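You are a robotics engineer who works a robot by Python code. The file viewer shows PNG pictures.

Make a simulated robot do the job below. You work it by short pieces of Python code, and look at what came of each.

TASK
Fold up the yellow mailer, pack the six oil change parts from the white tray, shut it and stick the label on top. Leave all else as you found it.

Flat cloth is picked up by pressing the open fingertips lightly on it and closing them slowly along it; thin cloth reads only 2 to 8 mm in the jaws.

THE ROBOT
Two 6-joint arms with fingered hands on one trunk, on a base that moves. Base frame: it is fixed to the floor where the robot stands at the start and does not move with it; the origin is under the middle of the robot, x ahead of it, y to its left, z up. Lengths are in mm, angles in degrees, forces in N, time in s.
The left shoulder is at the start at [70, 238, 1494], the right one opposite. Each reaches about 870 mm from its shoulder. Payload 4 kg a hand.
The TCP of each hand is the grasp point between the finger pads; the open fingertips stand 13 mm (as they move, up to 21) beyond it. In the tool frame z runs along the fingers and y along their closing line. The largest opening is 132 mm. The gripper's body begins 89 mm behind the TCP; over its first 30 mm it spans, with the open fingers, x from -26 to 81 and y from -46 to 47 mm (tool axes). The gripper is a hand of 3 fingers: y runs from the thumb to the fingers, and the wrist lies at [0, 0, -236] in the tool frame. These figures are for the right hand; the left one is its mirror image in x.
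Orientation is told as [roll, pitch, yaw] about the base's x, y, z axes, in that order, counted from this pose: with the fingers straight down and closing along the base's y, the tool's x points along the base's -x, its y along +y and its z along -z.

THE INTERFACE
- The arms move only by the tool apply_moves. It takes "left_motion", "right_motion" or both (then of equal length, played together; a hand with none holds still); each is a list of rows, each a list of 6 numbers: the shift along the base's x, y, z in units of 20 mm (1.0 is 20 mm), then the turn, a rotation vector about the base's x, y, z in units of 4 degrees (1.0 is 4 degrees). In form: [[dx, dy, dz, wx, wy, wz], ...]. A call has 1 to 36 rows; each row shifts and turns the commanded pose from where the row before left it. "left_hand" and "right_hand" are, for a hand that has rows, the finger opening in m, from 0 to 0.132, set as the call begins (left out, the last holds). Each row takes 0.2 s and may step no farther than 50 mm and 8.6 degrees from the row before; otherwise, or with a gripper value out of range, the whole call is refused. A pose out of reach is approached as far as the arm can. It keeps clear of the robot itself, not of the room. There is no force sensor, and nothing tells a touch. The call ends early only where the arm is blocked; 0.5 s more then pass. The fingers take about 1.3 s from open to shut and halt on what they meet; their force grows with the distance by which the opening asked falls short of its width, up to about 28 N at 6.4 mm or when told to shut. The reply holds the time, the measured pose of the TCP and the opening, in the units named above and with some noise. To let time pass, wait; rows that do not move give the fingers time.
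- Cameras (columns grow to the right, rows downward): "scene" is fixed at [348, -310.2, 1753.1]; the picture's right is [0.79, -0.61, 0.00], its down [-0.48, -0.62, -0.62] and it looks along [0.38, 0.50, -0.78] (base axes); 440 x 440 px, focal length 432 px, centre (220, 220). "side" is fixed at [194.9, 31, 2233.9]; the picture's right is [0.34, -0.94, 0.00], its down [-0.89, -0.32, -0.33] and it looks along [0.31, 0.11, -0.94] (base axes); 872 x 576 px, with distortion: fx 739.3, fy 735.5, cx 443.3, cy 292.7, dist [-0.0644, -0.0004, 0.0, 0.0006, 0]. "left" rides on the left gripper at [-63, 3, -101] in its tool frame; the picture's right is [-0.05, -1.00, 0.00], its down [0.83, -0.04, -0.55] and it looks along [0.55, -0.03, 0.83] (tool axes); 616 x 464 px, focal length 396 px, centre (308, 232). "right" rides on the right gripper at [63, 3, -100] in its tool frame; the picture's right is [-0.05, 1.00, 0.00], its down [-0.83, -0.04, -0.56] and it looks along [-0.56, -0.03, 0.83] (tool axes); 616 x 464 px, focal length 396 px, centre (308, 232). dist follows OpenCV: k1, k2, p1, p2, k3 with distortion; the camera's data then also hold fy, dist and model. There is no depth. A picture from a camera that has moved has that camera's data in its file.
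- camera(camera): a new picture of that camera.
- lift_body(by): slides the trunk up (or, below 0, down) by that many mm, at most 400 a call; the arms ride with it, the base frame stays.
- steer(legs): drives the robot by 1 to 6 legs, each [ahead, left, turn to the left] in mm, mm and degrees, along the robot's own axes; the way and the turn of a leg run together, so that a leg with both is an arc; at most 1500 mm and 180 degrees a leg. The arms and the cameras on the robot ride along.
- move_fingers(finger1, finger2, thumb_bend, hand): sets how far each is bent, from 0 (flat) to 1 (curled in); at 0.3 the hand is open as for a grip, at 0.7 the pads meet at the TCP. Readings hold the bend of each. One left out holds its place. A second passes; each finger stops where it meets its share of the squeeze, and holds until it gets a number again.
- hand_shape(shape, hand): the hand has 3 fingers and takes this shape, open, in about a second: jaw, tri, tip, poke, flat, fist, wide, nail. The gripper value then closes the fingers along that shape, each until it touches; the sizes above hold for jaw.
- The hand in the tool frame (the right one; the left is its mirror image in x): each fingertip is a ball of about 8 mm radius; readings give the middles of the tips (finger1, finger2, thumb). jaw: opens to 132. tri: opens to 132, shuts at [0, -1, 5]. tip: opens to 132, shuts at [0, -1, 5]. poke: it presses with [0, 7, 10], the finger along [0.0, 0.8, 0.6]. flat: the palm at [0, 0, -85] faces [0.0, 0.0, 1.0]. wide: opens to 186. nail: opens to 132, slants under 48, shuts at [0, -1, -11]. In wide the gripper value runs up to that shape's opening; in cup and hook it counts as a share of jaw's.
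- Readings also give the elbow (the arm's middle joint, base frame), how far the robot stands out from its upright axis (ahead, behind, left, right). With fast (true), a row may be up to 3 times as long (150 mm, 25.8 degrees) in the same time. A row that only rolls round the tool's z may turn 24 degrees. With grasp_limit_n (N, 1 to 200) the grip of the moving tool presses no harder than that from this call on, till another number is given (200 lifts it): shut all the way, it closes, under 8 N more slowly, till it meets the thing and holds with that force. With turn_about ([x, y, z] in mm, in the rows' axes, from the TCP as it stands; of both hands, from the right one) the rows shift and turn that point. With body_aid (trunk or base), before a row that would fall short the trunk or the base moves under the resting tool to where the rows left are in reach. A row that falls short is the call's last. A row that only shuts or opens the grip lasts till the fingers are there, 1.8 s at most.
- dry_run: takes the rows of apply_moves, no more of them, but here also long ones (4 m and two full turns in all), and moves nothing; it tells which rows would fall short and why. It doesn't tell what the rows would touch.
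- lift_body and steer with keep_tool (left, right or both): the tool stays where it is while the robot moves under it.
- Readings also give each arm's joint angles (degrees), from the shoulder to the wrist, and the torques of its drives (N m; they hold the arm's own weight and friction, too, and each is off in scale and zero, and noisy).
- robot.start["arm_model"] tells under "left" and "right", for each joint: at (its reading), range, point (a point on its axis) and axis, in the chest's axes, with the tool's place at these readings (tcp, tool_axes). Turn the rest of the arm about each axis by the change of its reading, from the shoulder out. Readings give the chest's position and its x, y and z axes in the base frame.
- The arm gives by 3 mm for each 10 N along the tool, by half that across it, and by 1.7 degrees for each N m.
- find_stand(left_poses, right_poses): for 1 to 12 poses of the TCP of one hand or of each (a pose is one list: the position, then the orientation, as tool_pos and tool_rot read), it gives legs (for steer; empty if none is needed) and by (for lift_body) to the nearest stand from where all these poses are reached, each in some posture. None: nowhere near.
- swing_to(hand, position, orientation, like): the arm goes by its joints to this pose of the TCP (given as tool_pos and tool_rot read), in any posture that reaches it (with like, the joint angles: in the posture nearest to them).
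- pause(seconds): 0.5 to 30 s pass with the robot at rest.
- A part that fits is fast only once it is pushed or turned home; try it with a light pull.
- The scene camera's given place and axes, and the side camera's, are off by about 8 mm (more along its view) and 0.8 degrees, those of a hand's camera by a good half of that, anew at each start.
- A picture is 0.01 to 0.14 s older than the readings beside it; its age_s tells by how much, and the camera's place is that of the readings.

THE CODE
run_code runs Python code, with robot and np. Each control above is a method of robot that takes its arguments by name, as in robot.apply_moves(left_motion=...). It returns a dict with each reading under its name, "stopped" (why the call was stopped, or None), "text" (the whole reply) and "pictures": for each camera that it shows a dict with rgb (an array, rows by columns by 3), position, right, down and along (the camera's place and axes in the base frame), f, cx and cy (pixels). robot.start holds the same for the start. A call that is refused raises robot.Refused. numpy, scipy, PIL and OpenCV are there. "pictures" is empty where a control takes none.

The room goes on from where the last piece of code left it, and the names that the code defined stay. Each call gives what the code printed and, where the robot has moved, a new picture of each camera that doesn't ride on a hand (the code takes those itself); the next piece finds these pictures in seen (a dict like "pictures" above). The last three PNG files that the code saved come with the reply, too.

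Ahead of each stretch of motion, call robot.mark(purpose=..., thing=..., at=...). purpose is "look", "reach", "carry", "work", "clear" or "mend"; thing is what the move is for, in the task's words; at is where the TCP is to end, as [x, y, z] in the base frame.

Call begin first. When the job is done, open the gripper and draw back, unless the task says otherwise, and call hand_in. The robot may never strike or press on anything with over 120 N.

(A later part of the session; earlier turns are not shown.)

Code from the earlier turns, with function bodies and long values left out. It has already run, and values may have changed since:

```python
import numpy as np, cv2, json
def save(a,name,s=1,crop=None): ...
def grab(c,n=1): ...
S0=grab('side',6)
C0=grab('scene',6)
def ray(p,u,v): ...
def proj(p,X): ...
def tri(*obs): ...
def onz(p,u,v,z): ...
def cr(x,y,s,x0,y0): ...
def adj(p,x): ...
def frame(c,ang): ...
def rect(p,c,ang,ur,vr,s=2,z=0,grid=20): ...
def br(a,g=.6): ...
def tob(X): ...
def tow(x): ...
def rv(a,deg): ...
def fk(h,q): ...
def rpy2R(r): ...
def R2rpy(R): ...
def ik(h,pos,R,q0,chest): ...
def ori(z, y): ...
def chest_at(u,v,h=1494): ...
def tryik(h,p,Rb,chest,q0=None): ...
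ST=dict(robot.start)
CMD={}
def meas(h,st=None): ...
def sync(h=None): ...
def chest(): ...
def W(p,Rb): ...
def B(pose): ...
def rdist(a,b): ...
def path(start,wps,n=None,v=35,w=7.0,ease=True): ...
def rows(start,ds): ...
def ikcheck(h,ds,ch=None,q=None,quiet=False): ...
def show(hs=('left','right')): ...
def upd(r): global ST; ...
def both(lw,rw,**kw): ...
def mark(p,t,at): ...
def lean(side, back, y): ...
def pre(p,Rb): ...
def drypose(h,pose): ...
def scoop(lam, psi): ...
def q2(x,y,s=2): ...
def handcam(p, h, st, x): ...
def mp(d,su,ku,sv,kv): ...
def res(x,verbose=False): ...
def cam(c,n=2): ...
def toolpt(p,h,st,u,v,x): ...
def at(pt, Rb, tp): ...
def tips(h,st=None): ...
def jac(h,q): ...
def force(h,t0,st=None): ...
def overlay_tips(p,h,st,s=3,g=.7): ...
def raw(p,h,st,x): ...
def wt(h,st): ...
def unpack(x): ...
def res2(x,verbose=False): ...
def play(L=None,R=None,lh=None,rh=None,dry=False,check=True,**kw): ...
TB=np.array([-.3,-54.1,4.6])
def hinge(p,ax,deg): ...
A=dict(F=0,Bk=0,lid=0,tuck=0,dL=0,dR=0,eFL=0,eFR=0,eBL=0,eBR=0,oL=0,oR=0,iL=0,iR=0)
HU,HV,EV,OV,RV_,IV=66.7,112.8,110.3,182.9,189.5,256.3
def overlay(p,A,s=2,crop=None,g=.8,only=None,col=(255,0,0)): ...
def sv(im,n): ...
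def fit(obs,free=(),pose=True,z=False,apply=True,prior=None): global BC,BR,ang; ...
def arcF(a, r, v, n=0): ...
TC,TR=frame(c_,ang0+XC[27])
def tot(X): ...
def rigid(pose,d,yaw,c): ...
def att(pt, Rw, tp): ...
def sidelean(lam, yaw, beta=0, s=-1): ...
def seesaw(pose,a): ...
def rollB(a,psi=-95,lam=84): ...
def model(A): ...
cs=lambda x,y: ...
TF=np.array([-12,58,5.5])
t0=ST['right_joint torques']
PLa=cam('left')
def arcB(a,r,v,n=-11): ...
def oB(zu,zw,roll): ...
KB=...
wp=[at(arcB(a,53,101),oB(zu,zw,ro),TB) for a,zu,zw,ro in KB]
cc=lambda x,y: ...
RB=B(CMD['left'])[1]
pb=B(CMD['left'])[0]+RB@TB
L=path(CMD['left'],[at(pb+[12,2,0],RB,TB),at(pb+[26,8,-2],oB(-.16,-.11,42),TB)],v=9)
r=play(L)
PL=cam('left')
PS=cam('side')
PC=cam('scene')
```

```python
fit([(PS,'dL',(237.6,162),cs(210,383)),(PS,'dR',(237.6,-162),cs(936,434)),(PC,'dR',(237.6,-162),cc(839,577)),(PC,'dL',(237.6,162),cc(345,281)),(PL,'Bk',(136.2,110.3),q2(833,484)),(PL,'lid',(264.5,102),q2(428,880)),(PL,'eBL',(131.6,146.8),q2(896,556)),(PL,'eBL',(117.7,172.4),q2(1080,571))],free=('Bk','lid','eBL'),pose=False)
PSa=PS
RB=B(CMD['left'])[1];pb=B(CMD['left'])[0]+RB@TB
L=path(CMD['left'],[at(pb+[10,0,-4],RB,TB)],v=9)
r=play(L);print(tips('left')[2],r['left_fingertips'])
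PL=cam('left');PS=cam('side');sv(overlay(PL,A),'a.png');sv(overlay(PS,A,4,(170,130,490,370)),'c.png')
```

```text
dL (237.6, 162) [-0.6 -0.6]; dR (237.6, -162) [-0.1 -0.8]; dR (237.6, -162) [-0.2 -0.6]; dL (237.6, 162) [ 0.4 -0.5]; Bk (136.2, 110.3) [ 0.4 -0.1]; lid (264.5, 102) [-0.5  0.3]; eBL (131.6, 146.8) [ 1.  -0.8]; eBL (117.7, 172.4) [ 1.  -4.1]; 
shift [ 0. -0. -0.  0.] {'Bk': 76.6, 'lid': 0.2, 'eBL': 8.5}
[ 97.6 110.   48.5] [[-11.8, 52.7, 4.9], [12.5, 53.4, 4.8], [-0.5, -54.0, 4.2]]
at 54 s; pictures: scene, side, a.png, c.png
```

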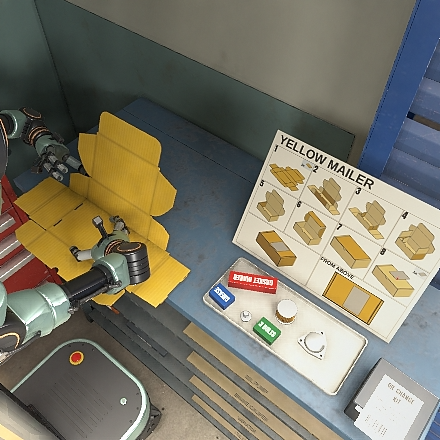

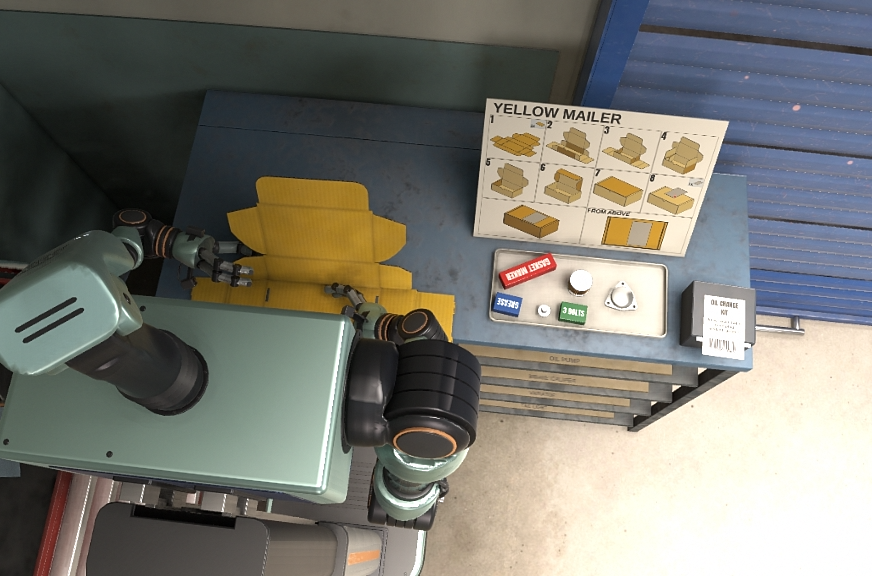

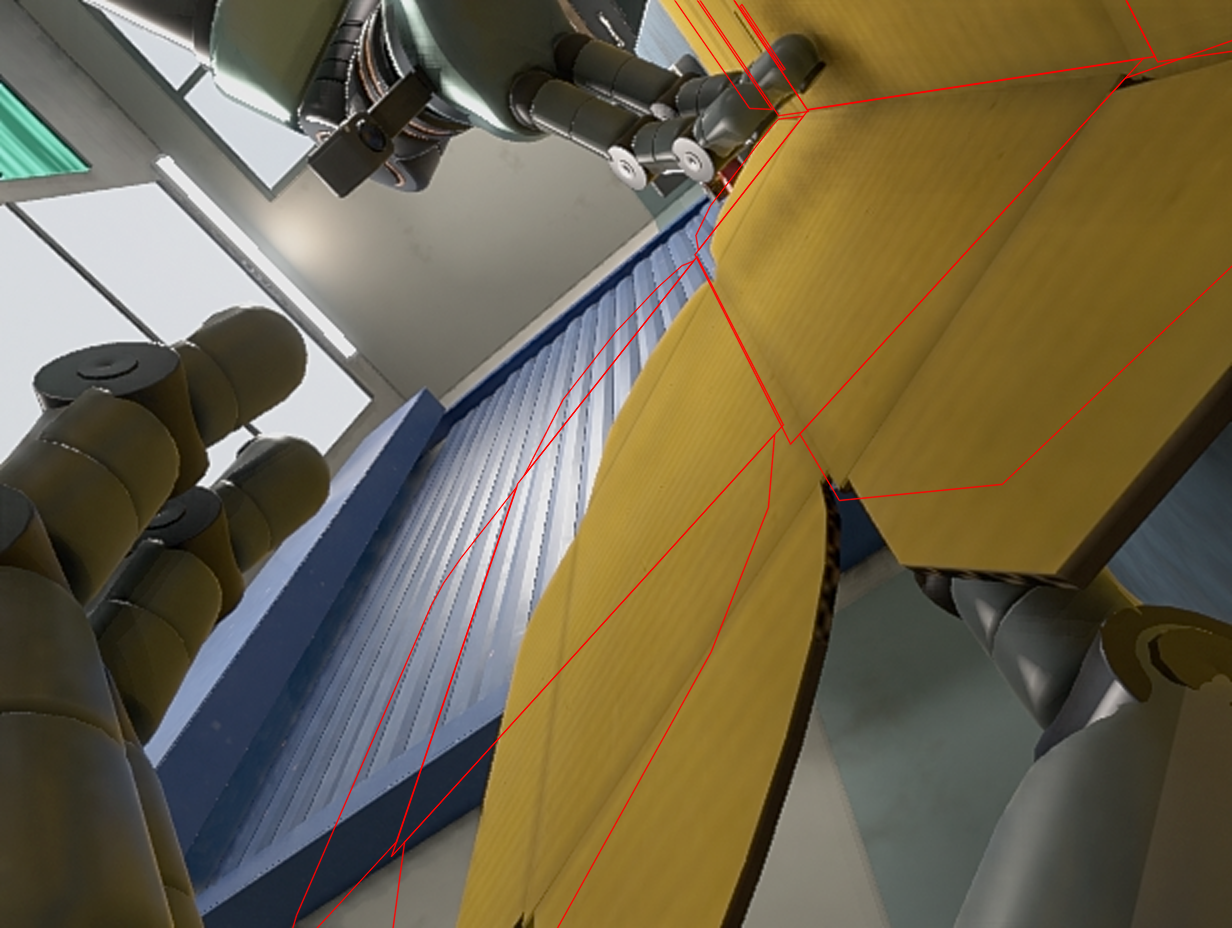

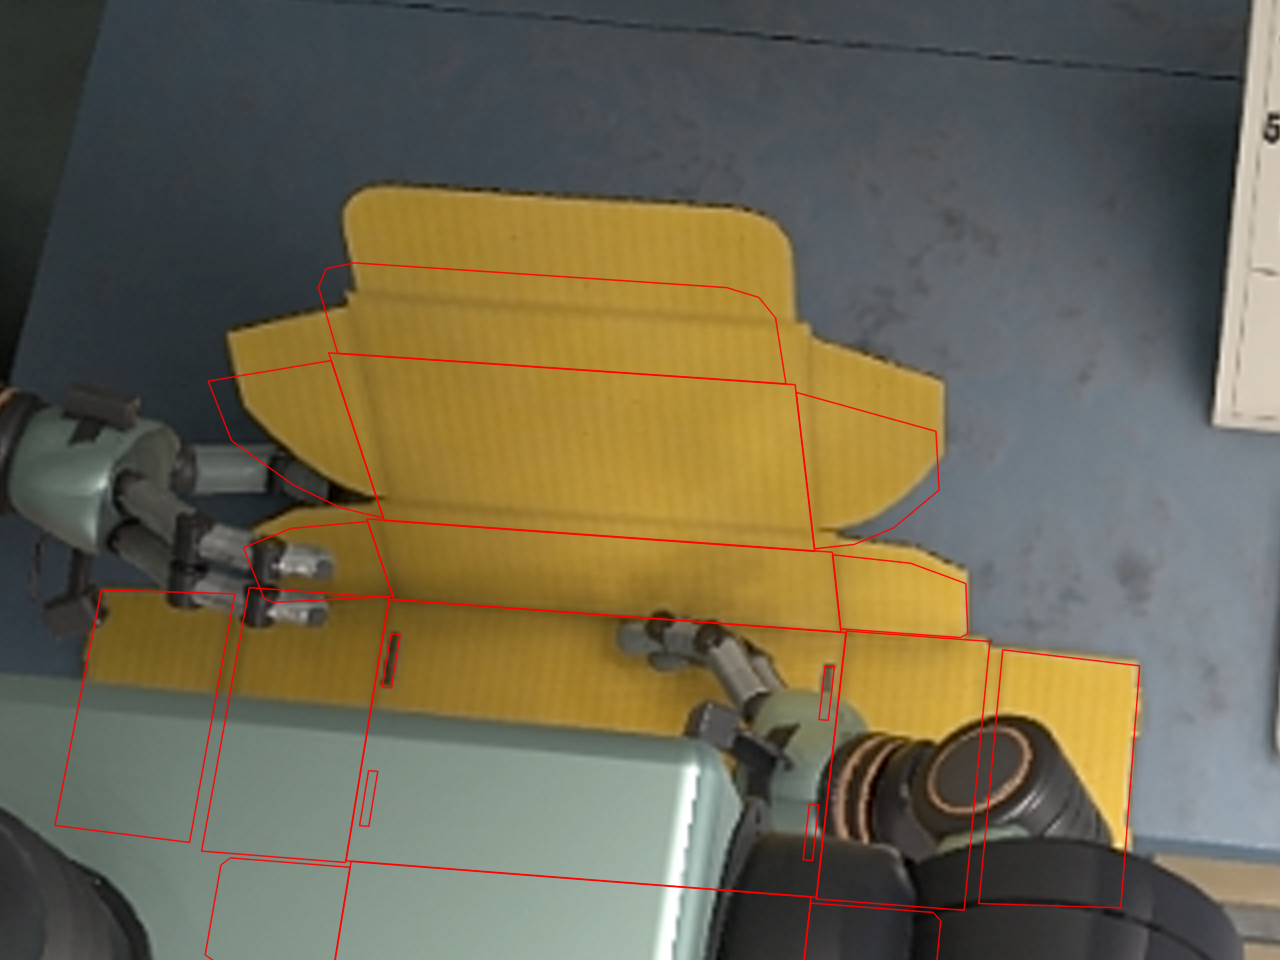

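```python
fit([(PS,'dL',(237.6,162),cs(227,333)),(PS,'dR',(237.6,-162),cs(945,382)),(PL,'Bk',(136.2,110.3),q2(843,488)),(PL,'eBL',(131.6,146.8),q2(901,566)),(PL,'eBL',(117.7,172.4),q2(1056,574))],free=('Bk','eBL'),pose=False)
L=path(CMD['left'],[at(arcB(48,53,106),oB(-.05,-.11,22),TB)],v=9,w=5)
r=play(L);print(tips('left')[2],r['left_fingertips'])
A['Bk']=55
PL=cam('left');PS=cam('side');sv(overlay(PL,A),'a.png');sv(overlay(PS,A,4,(170,130,490,370)),'c.png')
```

```text
dL (237.6, 162) [-0.7  0. ]; dR (237.6, -162) [-0.6  0. ]; Bk (136.2, 110.3) [ 2.4 -3.9]; eBL (131.6, 146.8) [ 1.  -8.3]; eBL (117.7, 172.4) [  0.6 -14.6]; 
shift [ 0.  0. -0.  0.] {'Bk': 66.9, 'eBL': 9.4}
[108.9 106.2  32.6] [[-11.8, 52.7, 4.9], [12.5, 53.4, 4.8], [-0.5, -54.0, 4.2]]
at 55 s; pictures: scene, side, a.png, c.png
```

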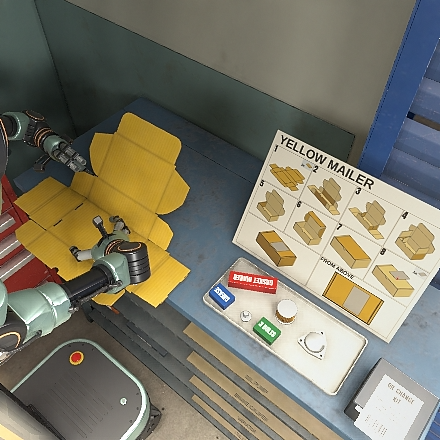

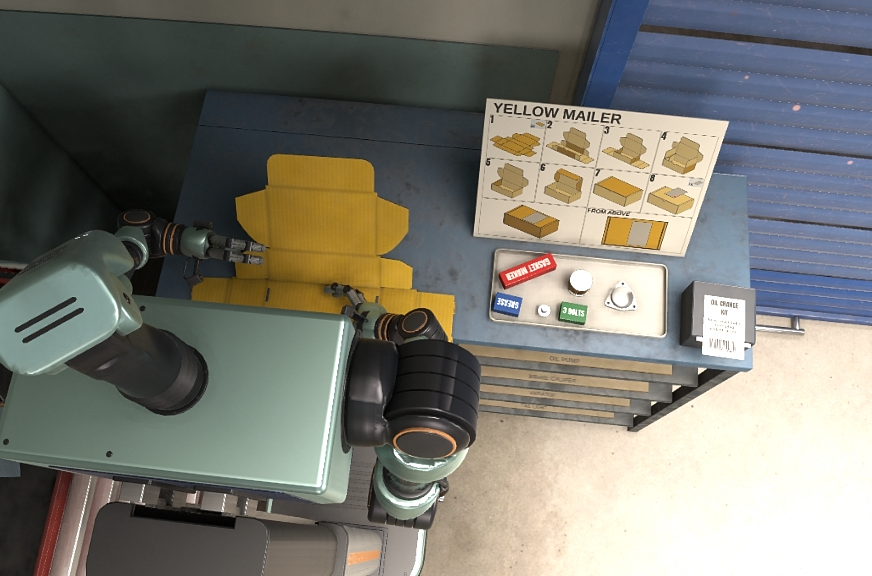

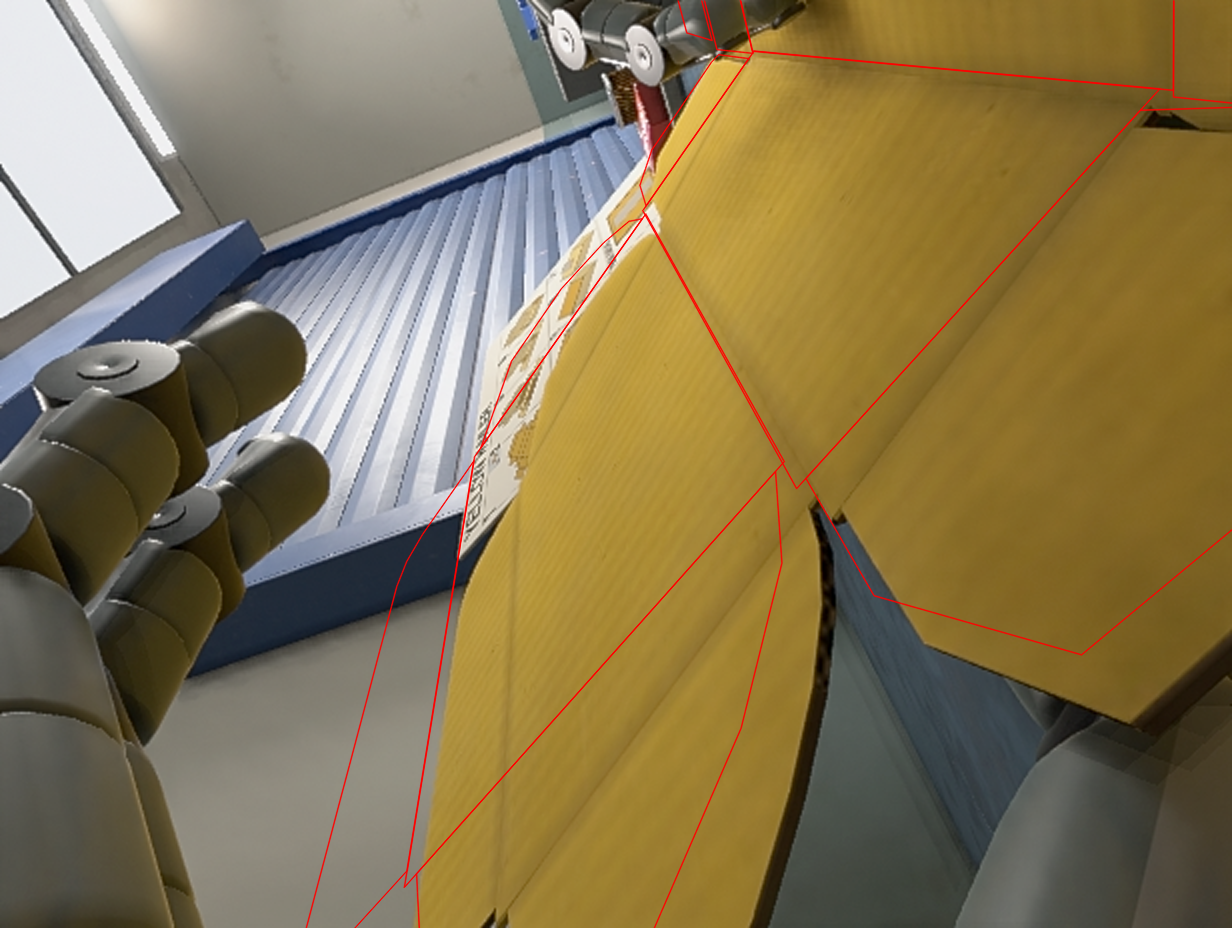

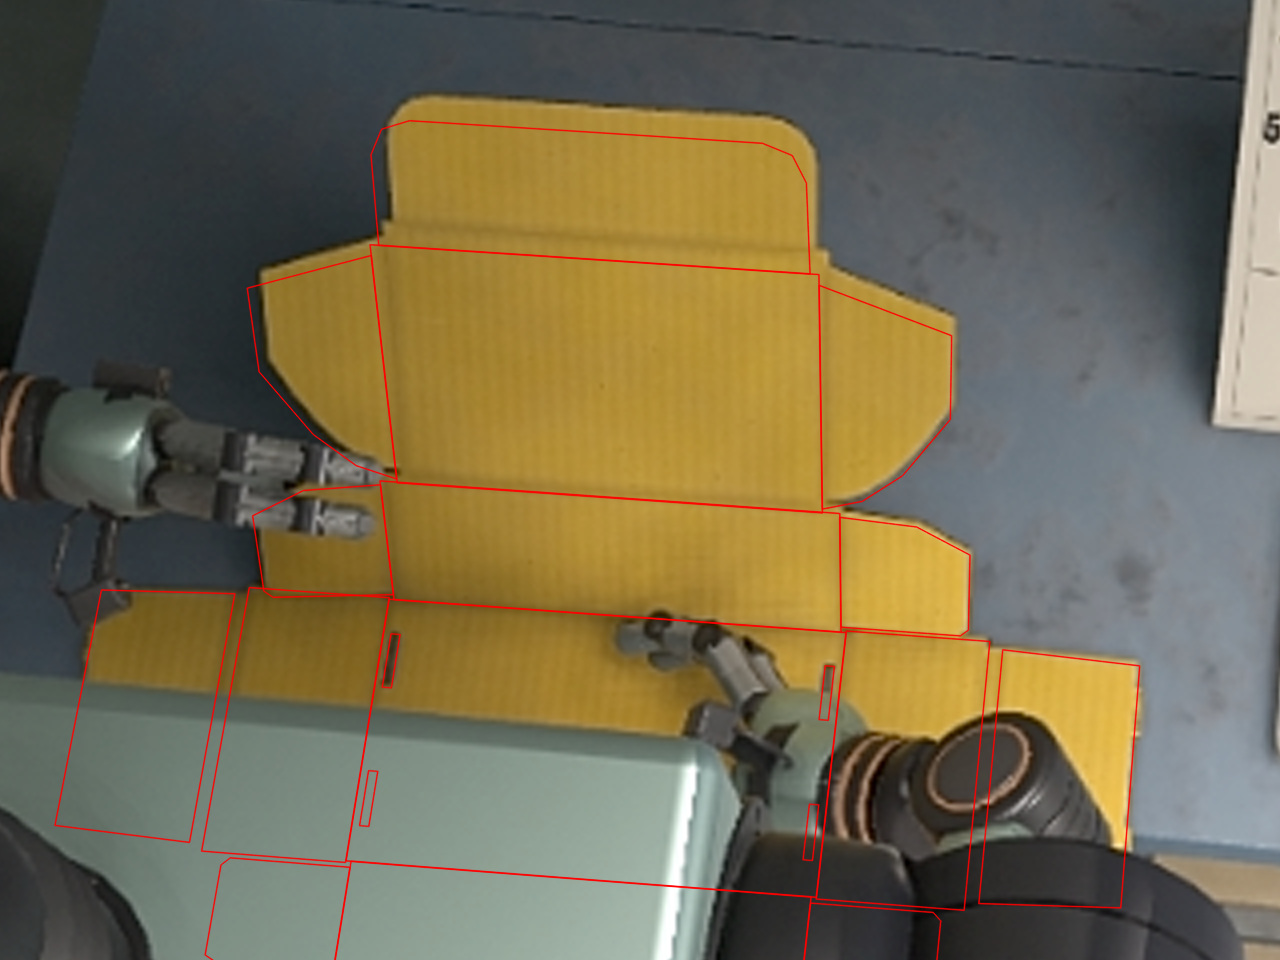

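```python
fit([(PS,'dL',(237.6,162),cs(261,271)),(PS,'dR',(237.6,-162),cs(956,318)),(PL,'Bk',(136.2,110.3),q2(841,518)),(PL,'eBL',(131.6,146.8),q2(925,644)),(PL,'eBL',(117.7,172.4),q2(1130,723))],free=('Bk','eBL'),pose=False)
def hand_spheres(h,op):
    s=1 if h=='right' else -1;out=[]
    yt=op/2+9
    def dig(x,sg,rt,nm):
        pip=np.interp(yt,[8,54,75],[35,57,62]);dip=np.interp(yt,[8,54,75],[17,53,67])
        J=np.array([(x,sg*36,-90),(x,sg*pip,np.interp(yt,[8,54,75],[-42,-49,-52])),(x,sg*dip,-18.5),(x,sg*(yt if sg<0 else yt-1),5)]);Rr=[12,12,10.5,rt]
        for i in range(3):
            for t in np.linspace(0,1,5)[:-1]: out.append((*(J[i]*(1-t)+J[i+1]*t),Rr[i]*(1-t)+Rr[i+1]*t,nm+str(i)))
        out.append((*J[3],rt,nm+'tip'))
    dig(0,-1,9,'T');dig(12*s,1,8,'A');dig(-12*s,1,8,'B')
    for y in(-20,0,20):
        for z in(-112,-135): out.append((0,y,z,28,'palm'))
    for z in(-165,-195): out.append((0,0,z,40,'fore'))
    out.append((0,0,-236,52,'wrist'));out.append((68*s,3,-103,17,'cam'));out.append((46*s,3,-118,12,'cam'))
    return np.array([o_[:4] for o_ in out],float),[o_[4] for o_ in out]
def pdist(X,P):
    n=np.cross(P[1]-P[0],P[-1]-P[0]);n/=np.linalg.norm(n);e1=(P[1]-P[0])/np.linalg.norm(P[1]-P[0]);e2=np.cross(n,e1)
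    Q=np.stack([(P-P[0])@e1,(P-P[0])@e2],1).astype(np.float32);Y=X-P[0]
    d2=np.array([max(0,-cv2.pointPolygonTest(Q,(float(y@e1),float(y@e2)),True)) for y in Y])
    return np.hypot(d2,Y@n)
def clear(h,pose,op,a=None,thr=6,skip=()):
    S,nm=hand_spheres(h,op);p,R=B(pose);X=S[:,:3]@R.T+p;aa={**A,**(a or {})};M,T=model(aa);out=[]
    for k,P in M.items():
        if k[0]=='s' or k in skip:continue
        d=pdist(X,P-T[k][:3,2]*1.0)-S[:,3]-1;i=d.argmin()
        if d[i]<thr:out.append('%s:%s %.0f'%(k,nm[i],d[i]))
    Xt=tot(tow(X));on=(Xt[:,0]>-170-S[:,3]*.7)&(Xt[:,1]<328+S[:,3]*.7)
    d=np.where(on,Xt[:,2]+2.3-S[:,3],99);i=d.argmin()
    if d[i]<thr:out.append('table:%s %.0f'%(nm[i],d[i]))
    return out
print(clear('left',CMD['left'],90),clear('right',meas('right'),100))
PLAN=[('out',(112,190,36),oB(.1,-.14,0),50),('out2',(112,188,36),oB(.22,-.2,-45),50),('in',arcB(47,60,100,-12),oB(.08,-.1,-46),50)]
for a,r_,v,zu,zw,ro in((60,68,98,.02,-.1,-36),(75,85,95,-.08,-.12,-24),(90,100,88,-.17,-.18,-12),(110,108,75,-.2,-.28,-2),(135,110,62,-.14,-.42,0),(165,110,55,0,-.55,0)):
    PLAN.append((a,arcB(a,r_,v,-10),oB(zu,zw,ro),a))
q=None
for nm,pt,Rb,a in PLAN:
    ps=at(pt,Rb,TB);q,w=ikcheck('left',[ps],q=q,quiet=True);print(nm,np.round(pt),'ik %.0f m %.0f'%w[:2],q.round(),clear('left',ps,90,{'Bk':a,'eBL':9 if a<100 else 0}))
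TF55=np.array([-12,35.5,5.5]);RFL=sidelean(38,0,5.5);print(RFL@(np.array([0,-36.5,4.5])-TF55))
ps=at([57,-203,9.5],RFL,TF55);ikcheck('right',[ps])
for a in(50,90,110,130,150,165):print(a,clear('right',ps,55,{'Bk':a},thr=12))
print('edge at right flap',tob(TR@[-168,-200,0]+TC))
```

```text
dL (237.6, 162) [ 0.2 -1.1]; dR (237.6, -162) [ 0.1 -1.2]; Bk (136.2, 110.3) [ 0.2 -2.7]; eBL (131.6, 146.8) [ 1.2 -7.2]; eBL (117.7, 172.4) [  0.4 -11.9]; 
shift [ 0.  0. -0.  0.] {'Bk': 47.3, 'eBL': 8.9}
['Bk:T2 -1', 'eBL:T2 -1'] ['base:Btip -2', 'F:Ttip 1', 'table:Btip 1']
out [112 190  36] ik 0 m 19 [  17.   19.    0.   33.   99.  -96. -128.] []
out2 [112 188  36] ik 0 m 23 [ 22.  19.   0.  25.  99. -90. -87.] []
in [116. 100.  36.] ik 10 m 9 [ 31.  11.   0.  11.  92. -90. -92.] ['Bk:T2 2', 'lid:A2 4', 'dL:A0 -7', 'eBL:T1 1']
60 [109.  98.  54.] ik 0 m 20 [ 26.  11.   0.  24.  91. -94. -94.] ['Bk:T2 -2', 'lid:A2 -2', 'dL:A0 -7', 'eBL:T2 -2']
75 [98. 95. 80.] ik 0 m 17 [ 17.  11.   0.  47.  90. -98. -93.] ['lid:T2 -1', 'tuck:A2 5', 'dL:T1 -1']
90 [ 77.  88. 100.] ik 0 m 15 [   9.   11.    0.   65.   88. -100.  -96.] ['lid:Ttip -1', 'dL:T2 1']
110 [ 39.  75. 105.] ik 0 m 16 [ -1.  10.   0.  82.  83. -99. -99.] ['lid:Ttip -1', 'dL:T2 5']
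135 [-4. 62. 85.] ik 0 m 16 [-12.   7.   0.  95.  74. -93. -99.] ['lid:Ttip -1']
165 [-37.  55.  38.] ik 0 m 13 [ -21.    3.    0.   98.   65.  -82. -101.] ['lid:Ttip -1']
[-72.5   8.8   1.2]
right rows 1 ik err 0.0 margin 24 maxstep 21 end q [-12.  14.   0.  89.  54. -76. -13.] []
50 ['oR:Ttip 6', 'iR:Ttip 1', 'table:Ttip 4']
90 ['eBR:Atip 8', 'oR:Ttip 6', 'iR:Ttip 1', 'table:Ttip 4']
110 ['eBR:Atip 3', 'oR:Ttip 6', 'iR:Ttip 1', 'table:Ttip 4']
130 ['eBR:Atip 5', 'oR:Ttip 6', 'iR:Ttip 1', 'table:Ttip 4']
150 ['eBR:Atip 10', 'oR:Ttip 6', 'iR:Ttip 1', 'table:Ttip 4']
165 ['oR:Ttip 6', 'iR:Ttip 1', 'table:Ttip 4']
edge at right flap [ -19.8 -197.    -0. ]
at 55 s; pictures: none, as the robot has not moved
```

```python
def hh(pl,ol,pr,or_):
    a,_=hand_spheres('left',ol);b,_=hand_spheres('right',or_)
    X=a[:,:3]@pl[1].T+pl[0];Y=b[:,:3]@pr[1].T+pr[0]
    return (np.linalg.norm(X[:,None]-Y[None],axis=2)-a[:,3:4]-b[None,:,3]).min()
RF=scoop(76,-55)
Lw=[at((117,110,19),oB(.06,-.11,8),TB),at((108,195,22),oB(.2,-.14,0),TB)]
L1=path(CMD['left'],Lw,v=18,w=6)
RHc=sidelean(56,0,0);TFc=np.array([-12,3,3.5])
R1=path(CMD['right'],[at([43,-28,20],sidelean(57,-8,1.5),TF)],v=8)
for p in L1:print(clear('left',p,90,{'Bk':30}),end=' ')
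mark('clear','yellow mailer back wall',L1[-1][0])
r=play(L1);A['Bk']=30
PS=cam('side');PC=cam('scene');PL=cam('left');sv(overlay(PL,A),'a.png');sv(overlay(PC,A,5,(0,80,240,320)),'b.png');sv(overlay(PS,A,4,(170,130,490,370)),'c.png')
```

```text
['Bk:Ttip -6', 'eBL:T1 -12'] ['Bk:Ttip -9', 'eBL:T2 -10'] ['Bk:Ttip -4', 'eBL:T0 -6'] ['Bk:Ttip 2', 'eBL:T2 -4'] ['eBL:T2 -3'] ['eBL:T2 -1'] ['eBL:T2 1'] [] []
at 58 s; pictures: scene, side, a.png, b.png, c.png
```

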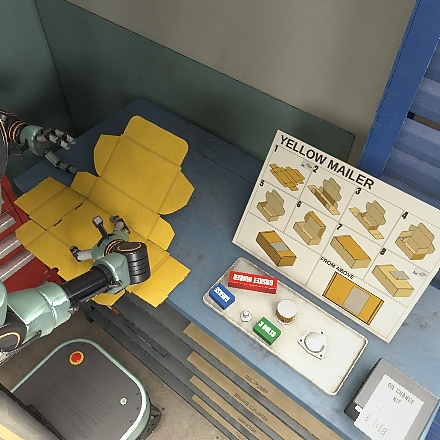

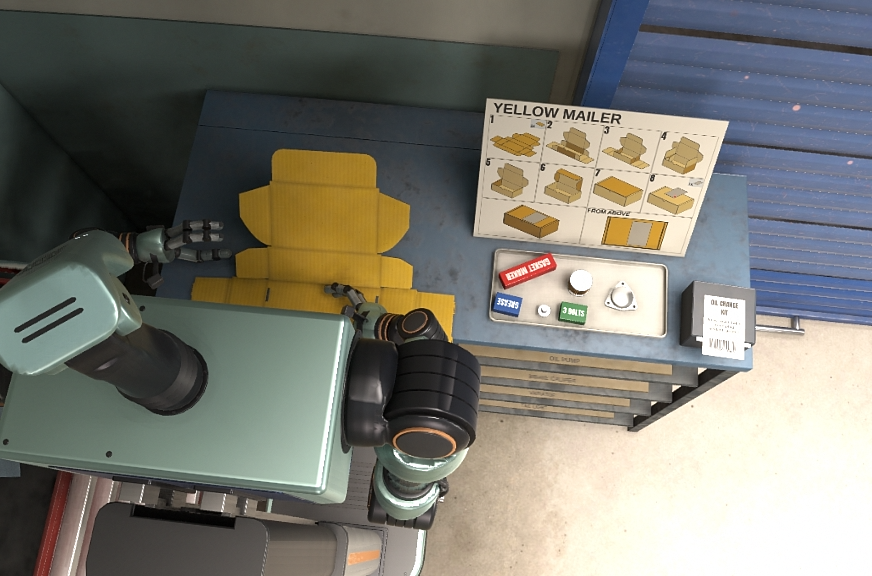

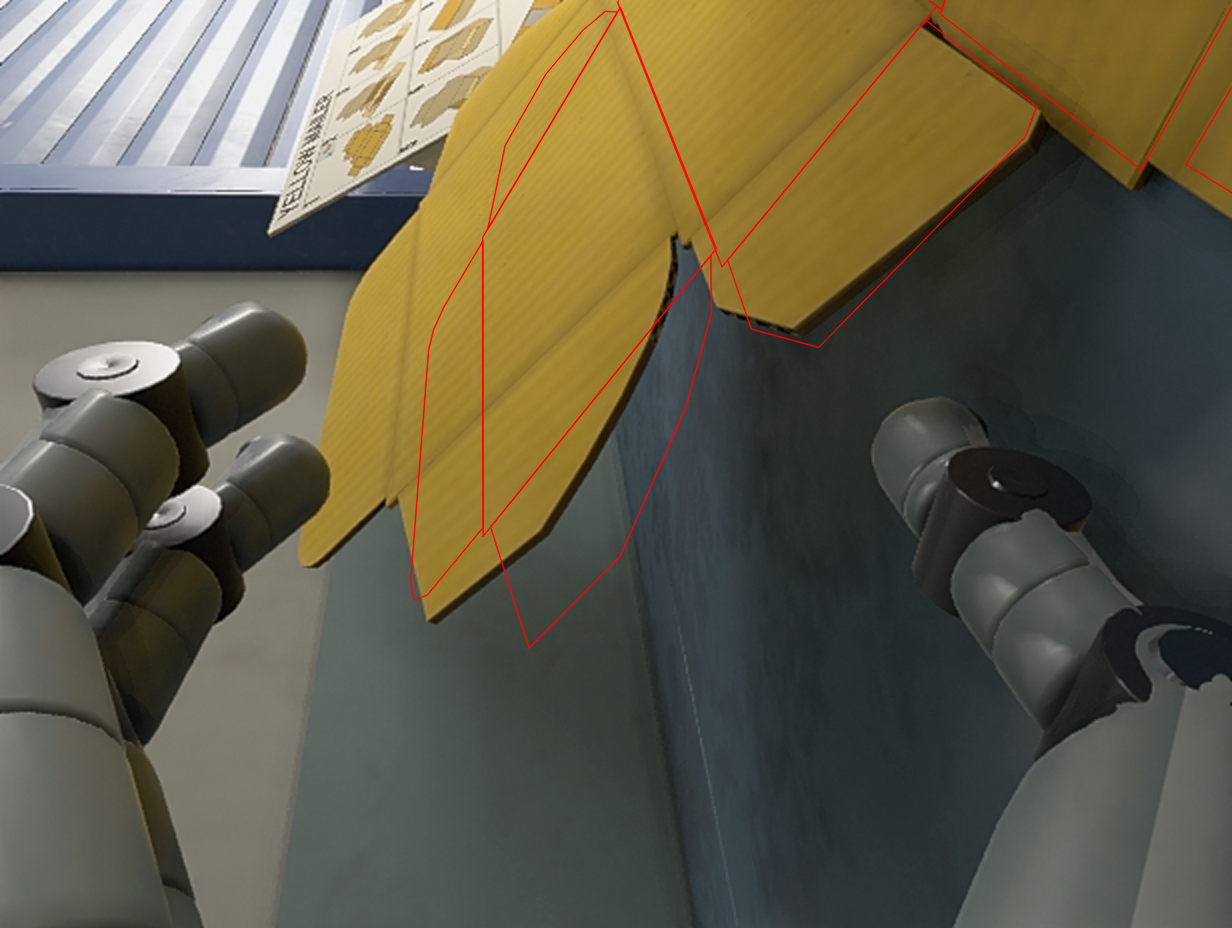

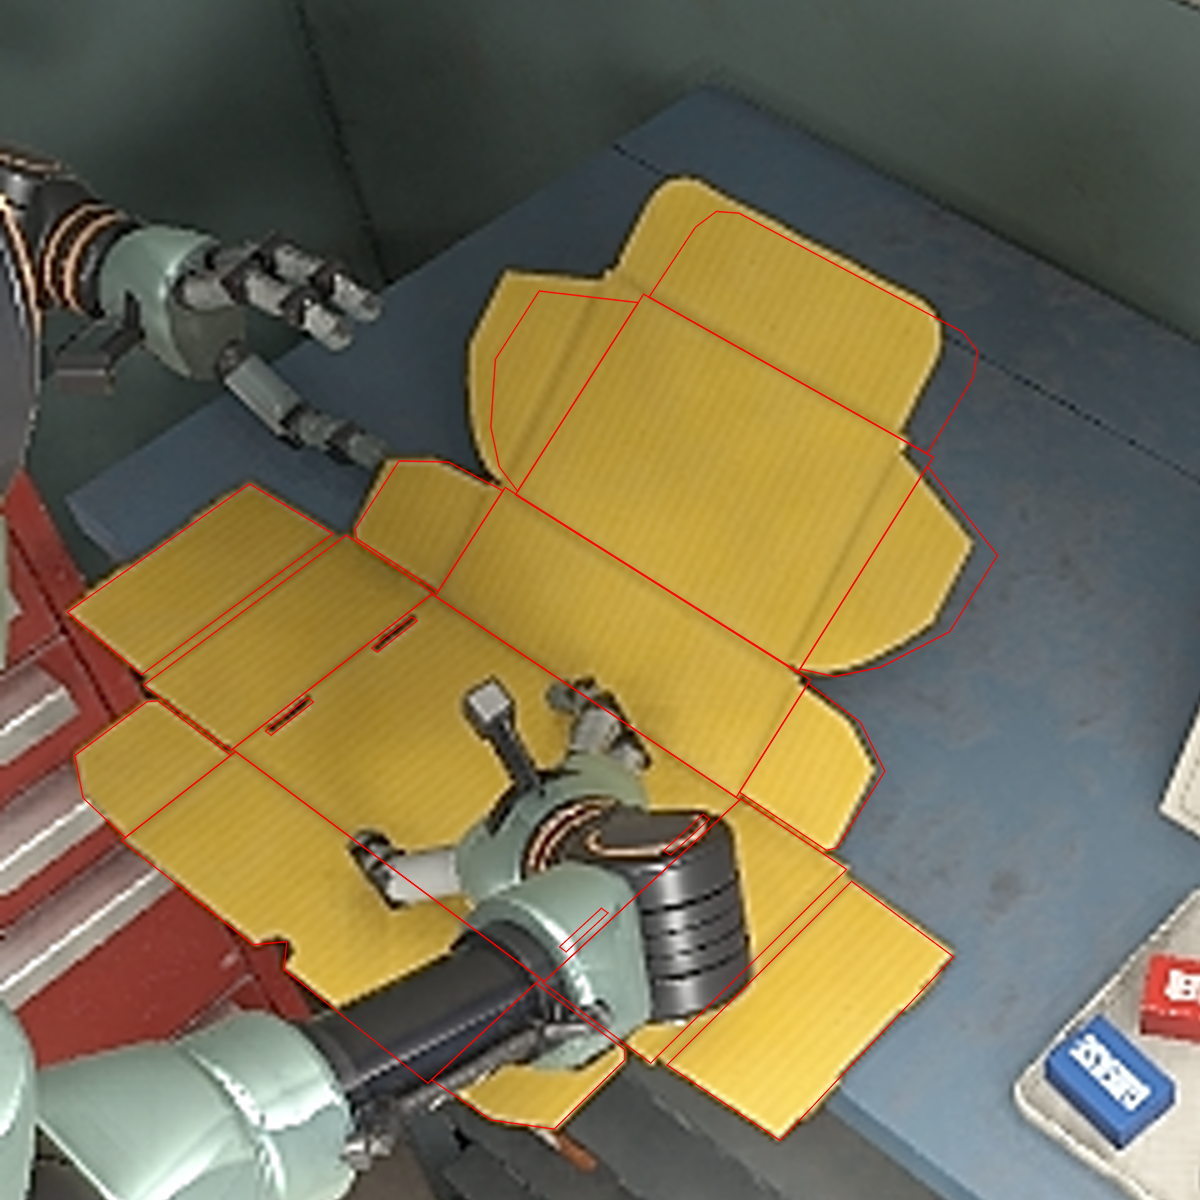

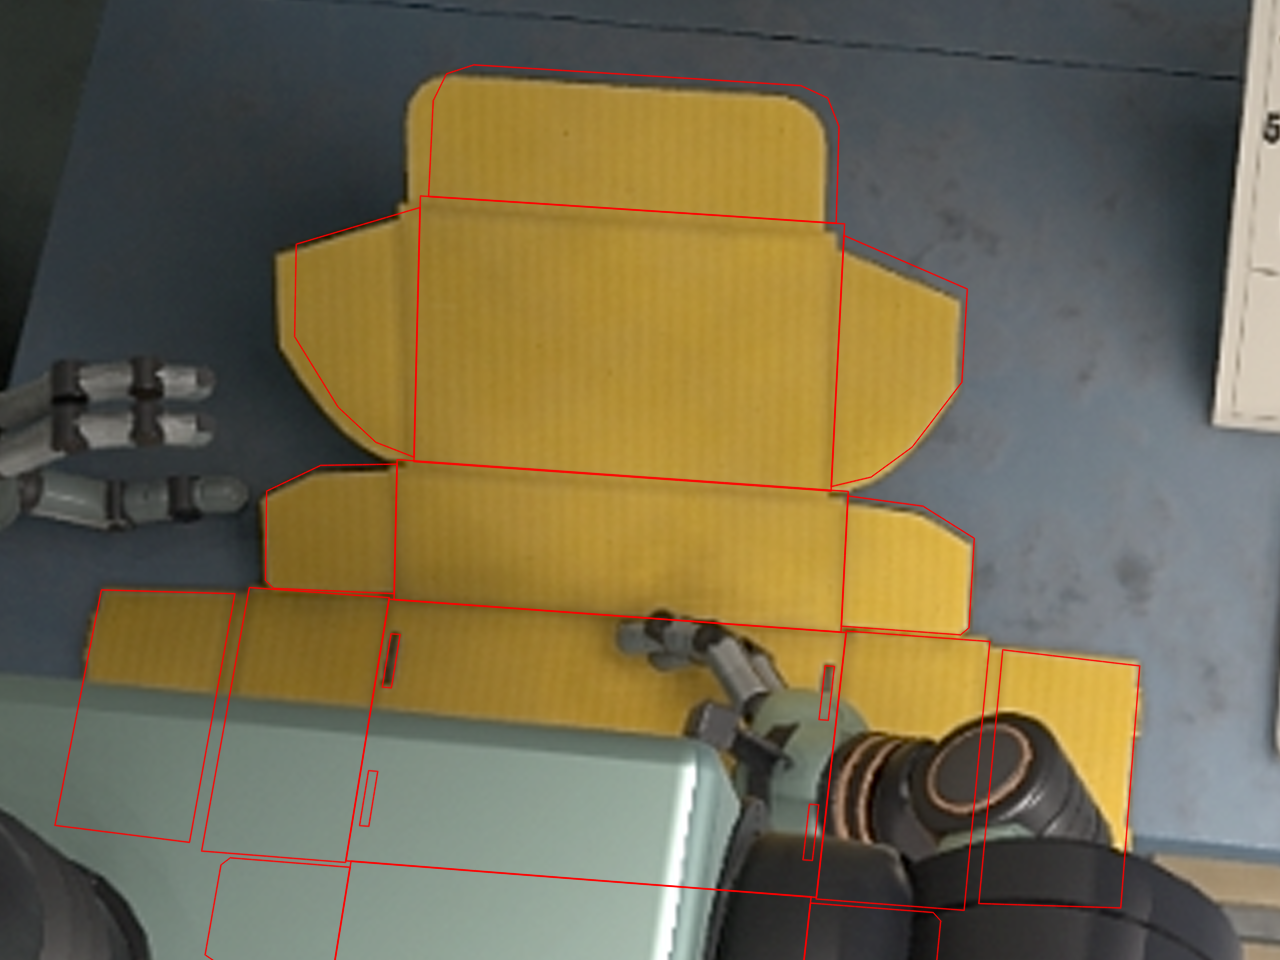

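```python
fit([(PS,'dL',(237.6,162),cs(276,255)),(PS,'dR',(237.6,-162),cs(962,301)),(PC,'dR',(237.6,-162),cc(973,545)),(PC,'dL',(237.6,162),cc(507,271)),(PL,'Bk',(136.2,110.3),q2(690,243)),(PL,'lid',(264.5,102),q2(387,501)),(PL,'dL',(237.6,162),q2(427,620)),(PL,'eBL',(131.6,146.8),q2(717,306)),(PL,'eBL',(117.7,172.4),q2(789,329))],free=('Bk','lid','eBL'),pose=False)
Lw=[at((20,198,26),scoop(80,-72),TB),at((-110,195,22),scoop(78,-62),TB),at((-160,150,2),RF,TB),at((-158,115,-22),RF,TB),(*at((-124,68,-22),RF,TB),20)]
Rw=[(*at([43,-28,20],sidelean(57,-8,1.5),TF),6),at([-5,-30,20],RHc,TFc)]
L=path(CMD['left'],Lw,v=38);R=path(CMD['right'],Rw,n=5,v=8)
for p in L:print(clear('left',p,90),end=' ')
play(L,R,dry=True)
KF=[(-8,-12,76,-55),(0,-13,76,-55),(20,-12,75,-55),(45,-11,72,-55),(70,-11,68,-52),(90,-11,65,-50),(106,-11,62,-50)]
LA=[at(arcF(a,56,68,n),scoop(l,p),TB) for a,n,l,p in KF]
PRc=at([-5,-30,1],RHc,TFc)
for (a,*_),p in zip(KF,LA):print(a,clear('left',p,90,{'F':max(a,0)}),clear('right',PRc,0,{'F':max(a,0)},skip=('base',)),round(hh(p,90,PRc,0)))
ikcheck('left',LA,q=ikcheck('left',L,quiet=True)[0])
```

```text
dL (237.6, 162) [-0.1 -0.4]; dR (237.6, -162) [-0.3 -0.4]; dR (237.6, -162) [-0.1 -0.8]; dL (237.6, 162) [-0.3  0.1]; Bk (136.2, 110.3) [-0.1  0.5]; lid (264.5, 102) [ 0.1 -1.3]; dL (237.6, 162) [ 1.  -2.1]; eBL (131.6, 146.8) [ 1.2 -1.7]; eBL (117.7, 172.4) [ 2.6 -4.6]; 
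shift [ 0.  0. -0.  0.] {'Bk': 39.1, 'lid': 2.4, 'eBL': 9.0}
[] [] [] [] [] [] [] [] [] [] [] ['F:T2 4'] ['F:T1 2'] left rows 13 ik err 0.0 margin 13 maxstep 14 end q [ -40.    3.    0.   81.  112.  -57. -140.] []
right rows 13 ik err 0.0 margin 3 maxstep 5 end q [-12.  -5.   0.  83.  53. -80. -16.] []
every row is in reach

-8 ['F:T1 -1', 'eFL:T1 4'] ['table:Btip -6'] 113
0 ['F:T1 -6', 'eFL:T1 3'] ['table:Btip -6'] 116
20 ['F:T2 -3'] ['table:Btip -6'] 121
45 ['F:Ttip -0'] ['table:Btip -6'] 116
70 ['F:Ttip -0'] ['table:Btip -6'] 104
90 ['F:Ttip -0'] ['table:Btip -6'] 90
106 ['F:Ttip -0'] ['F:T0 -8', 'eFR:palm -5', 'table:Btip -6'] 79
left rows 7 ik err 0.0 margin 6 maxstep 11 end q [-46.  -3.   0. 113.  70. -46. -96.] []
at 58 s; pictures: scene, side
```

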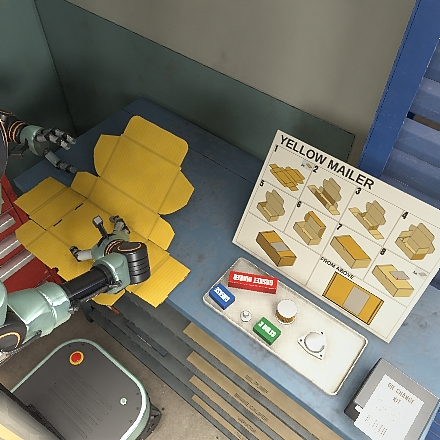

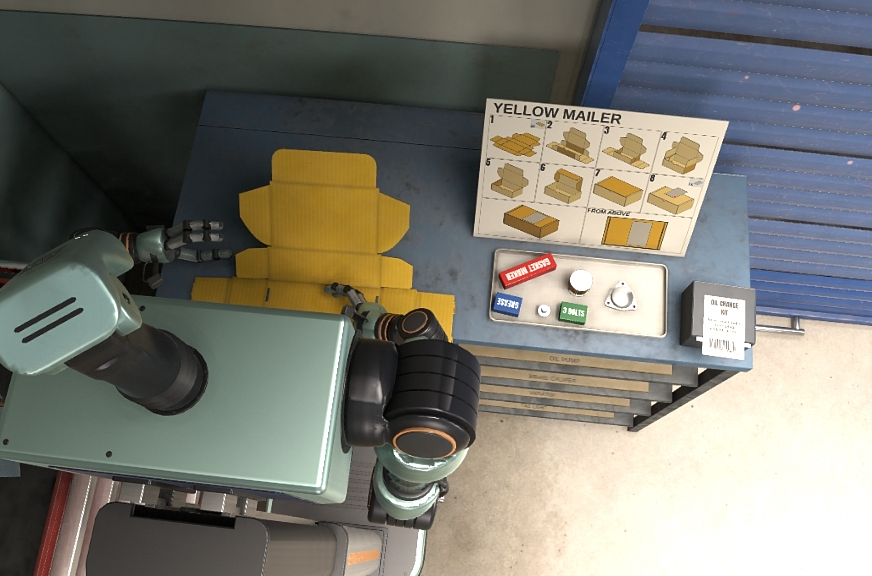

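```python
Rw=[(*at([43,-28,20],sidelean(57,-8,1.5),TF),6),at([3,-30,20],RHc,TFc)]
R=path(CMD['right'],Rw,n=5,v=8);R=R+[R[-1]]*(len(L)-len(R))
mark('reach','yellow mailer front wall',L[-1][0])
r=play(L[:2],R[:2]);r=play(L[2:],R[2:],rh=0);show();print(tips('right'),r['right_fingertips']);t0=ST['right_joint torques']
PRc=at([3,-30,1],RHc,TFc)
r=play(R=path(CMD['right'],[PRc],v=7));show();print(tips('right'),force('right',t0),tips('left')[2]);tl0=ST['left_joint torques']
PL=cam('left');PC=cam('scene');sv(overlay(PL,A),'a.png');sv(overlay(PC,A,5,(0,80,240,320)),'b.png')
```

```text
STOPPED: stopped in row 2 (left hand): the arm was blocked; the commanded pose is now the measured one
time_s: 59.5
left_tool_pos: [515.0, 596.0, 974.2]
left_tool_rot: [81.3, 2.7, -149.3]
left_width: 89.9
left_shape: nail
left_bend: [0.43, 0.43, 0.43]
left_fingertips: [[-11.8, 52.7, 4.9], [12.5, 53.4, 4.8], [-0.5, -54.0, 4.2]]
left_joint angles: [-6.5, 23.3, 0.0, 62.4, 112.1, -81.6, -123.5]
left_joint torques: [-0.6, 4.09, -0.13, 0.89, 0.35, -0.71, 0.0]
left_elbow: [172.8, 669.5, 1197.1]
right_tool_pos: [493.1, 374.7, 905.9]
right_tool_rot: [3.7, 58.0, -81.8]
right_width: 91.2
right_shape: jaw
right_bend: [0.44, 0.43, 0.42]
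right_fingertips: [[12.3, 51.0, 5.2], [-12.4, 52.9, 5.2], [-0.3, -54.1, 4.0]]
right_joint angles: [-19.3, -6.2, 0.0, 85.7, 56.8, -69.1, -17.6]
right_joint torques: [2.77, -1.91, -0.03, 4.8, 0.45, -0.07, 0.02]
right_elbow: [240.0, 101.8, 1183.1]
left joints allow a turn about the tool's z of: [40.0, -290.0]
right joints allow a turn about the tool's z of: [190.0, -150.0]
trunk travel left (down, up): [-940.0, 0.0]
robot x, y, heading: [200.6, 298.1, 14.3]
stands out: [402.0, 271.0, 480.0, 298.0]
chest position: [196.1, 298.2, 1493.6]
chest axes: [[0.9691, 0.2468, 0.0012], [-0.2468, 0.9691, -0.0002], [-0.0012, -0.0001, 1.0]]
stopped in row 2 (left hand): the arm was blocked; the commanded pose is now the measured one
Traceback (most recent call last):
  File "code48", line 5, in <module>
    r=play(L[:2],R[:2]);r=play(L[2:],R[2:],rh=0);show();print(tips('right'),r['right_fingertips']);t0=ST['right_joint torques']
                          ~~~~^^^^^^^^^^^^^^^^^^
  File "code22", line 26, in play
    print(r['text']);raise RuntimeError('short')
                     ^^^^^^^^^^^^^^^^^^^^^^^^^^^
RuntimeError: short
at 60 s; pictures: scene, side
```

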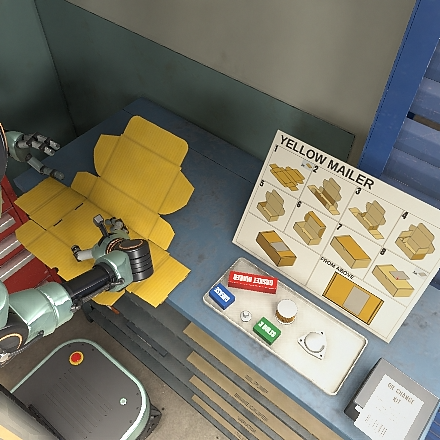

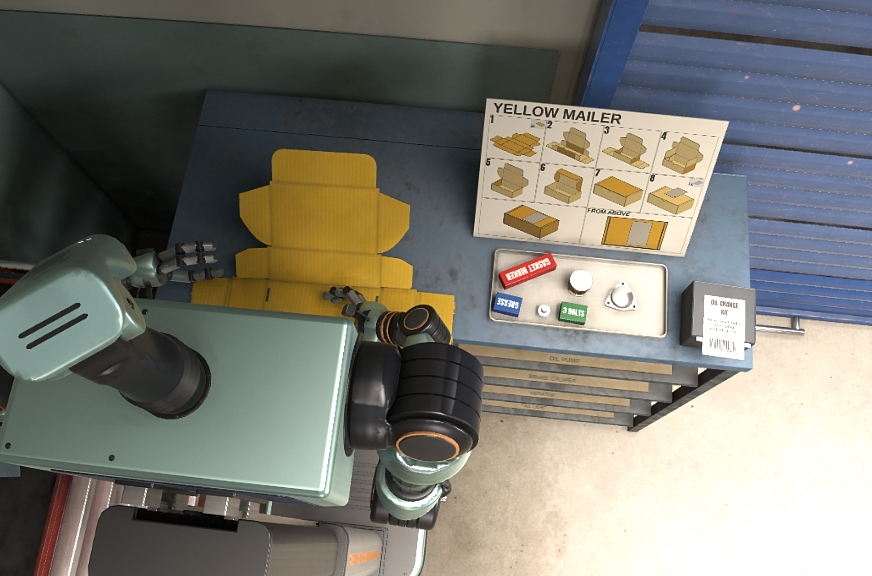

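```python
for i,p in enumerate(L[:6]): print(i,'tcp_t',tot(p[0]).round(),'wrist_t',tot(p[0]+p[1]@[0,0,-236]).round())
p=meas('left');print('now wrist',tot(p[0]+p[1]@[0,0,-236]),'elbow',tot(ST['left_elbow']))
sync();show()
PS=cam('side',3);PC=cam('scene',3)
save(br(S0['rgb'],.7),'a.png',5,(0,220,240,420));save(np.hstack([br(C0['rgb'],.7)[100:360,:100],br(PC['rgb'],.7)[100:360,:100]]),'b.png',5);save(br(PS['rgb'],.7),'c.png',4,(0,180,300,440))
```

```text
0 tcp_t [-69. 193.  77.] wrist_t [-126.  419.  111.]
1 tcp_t [-105.  192.   79.] wrist_t [-174.  415.  116.]
2 tcp_t [-142.  191.   80.] wrist_t [-221.  410.  121.]
3 tcp_t [-178.  189.   79.] wrist_t [-268.  403.  122.]
4 tcp_t [-214.  187.   78.] wrist_t [-315.  395.  123.]
5 tcp_t [-251.  184.   76.] wrist_t [-361.  388.  125.]
now wrist [-168.4  415.   127.3] elbow [-413.5  344.5  314.5]
left box pos [ 61.  193.3  91.6] meas-cmd [0. 0. 0.] rot dev [0. 0. 0.] w 89.9 nail q [-6.5, 23.3, 0.0, 62.4, 112.1, -81.6, -123.5] tq [-0.6, 4.09, -0.13, 0.89, 0.35, -0.71, 0.0]
right box pos [-18.4 -14.4  23.3] meas-cmd [0. 0. 0.] rot dev [0. 0. 0.] w 91.2 jaw q [-19.3, -6.2, 0.0, 85.7, 56.8, -69.1, -17.6] tq [2.77, -1.91, -0.03, 4.8, 0.45, -0.07, 0.02]
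at 63 s; pictures: a.png, b.png, c.png
```

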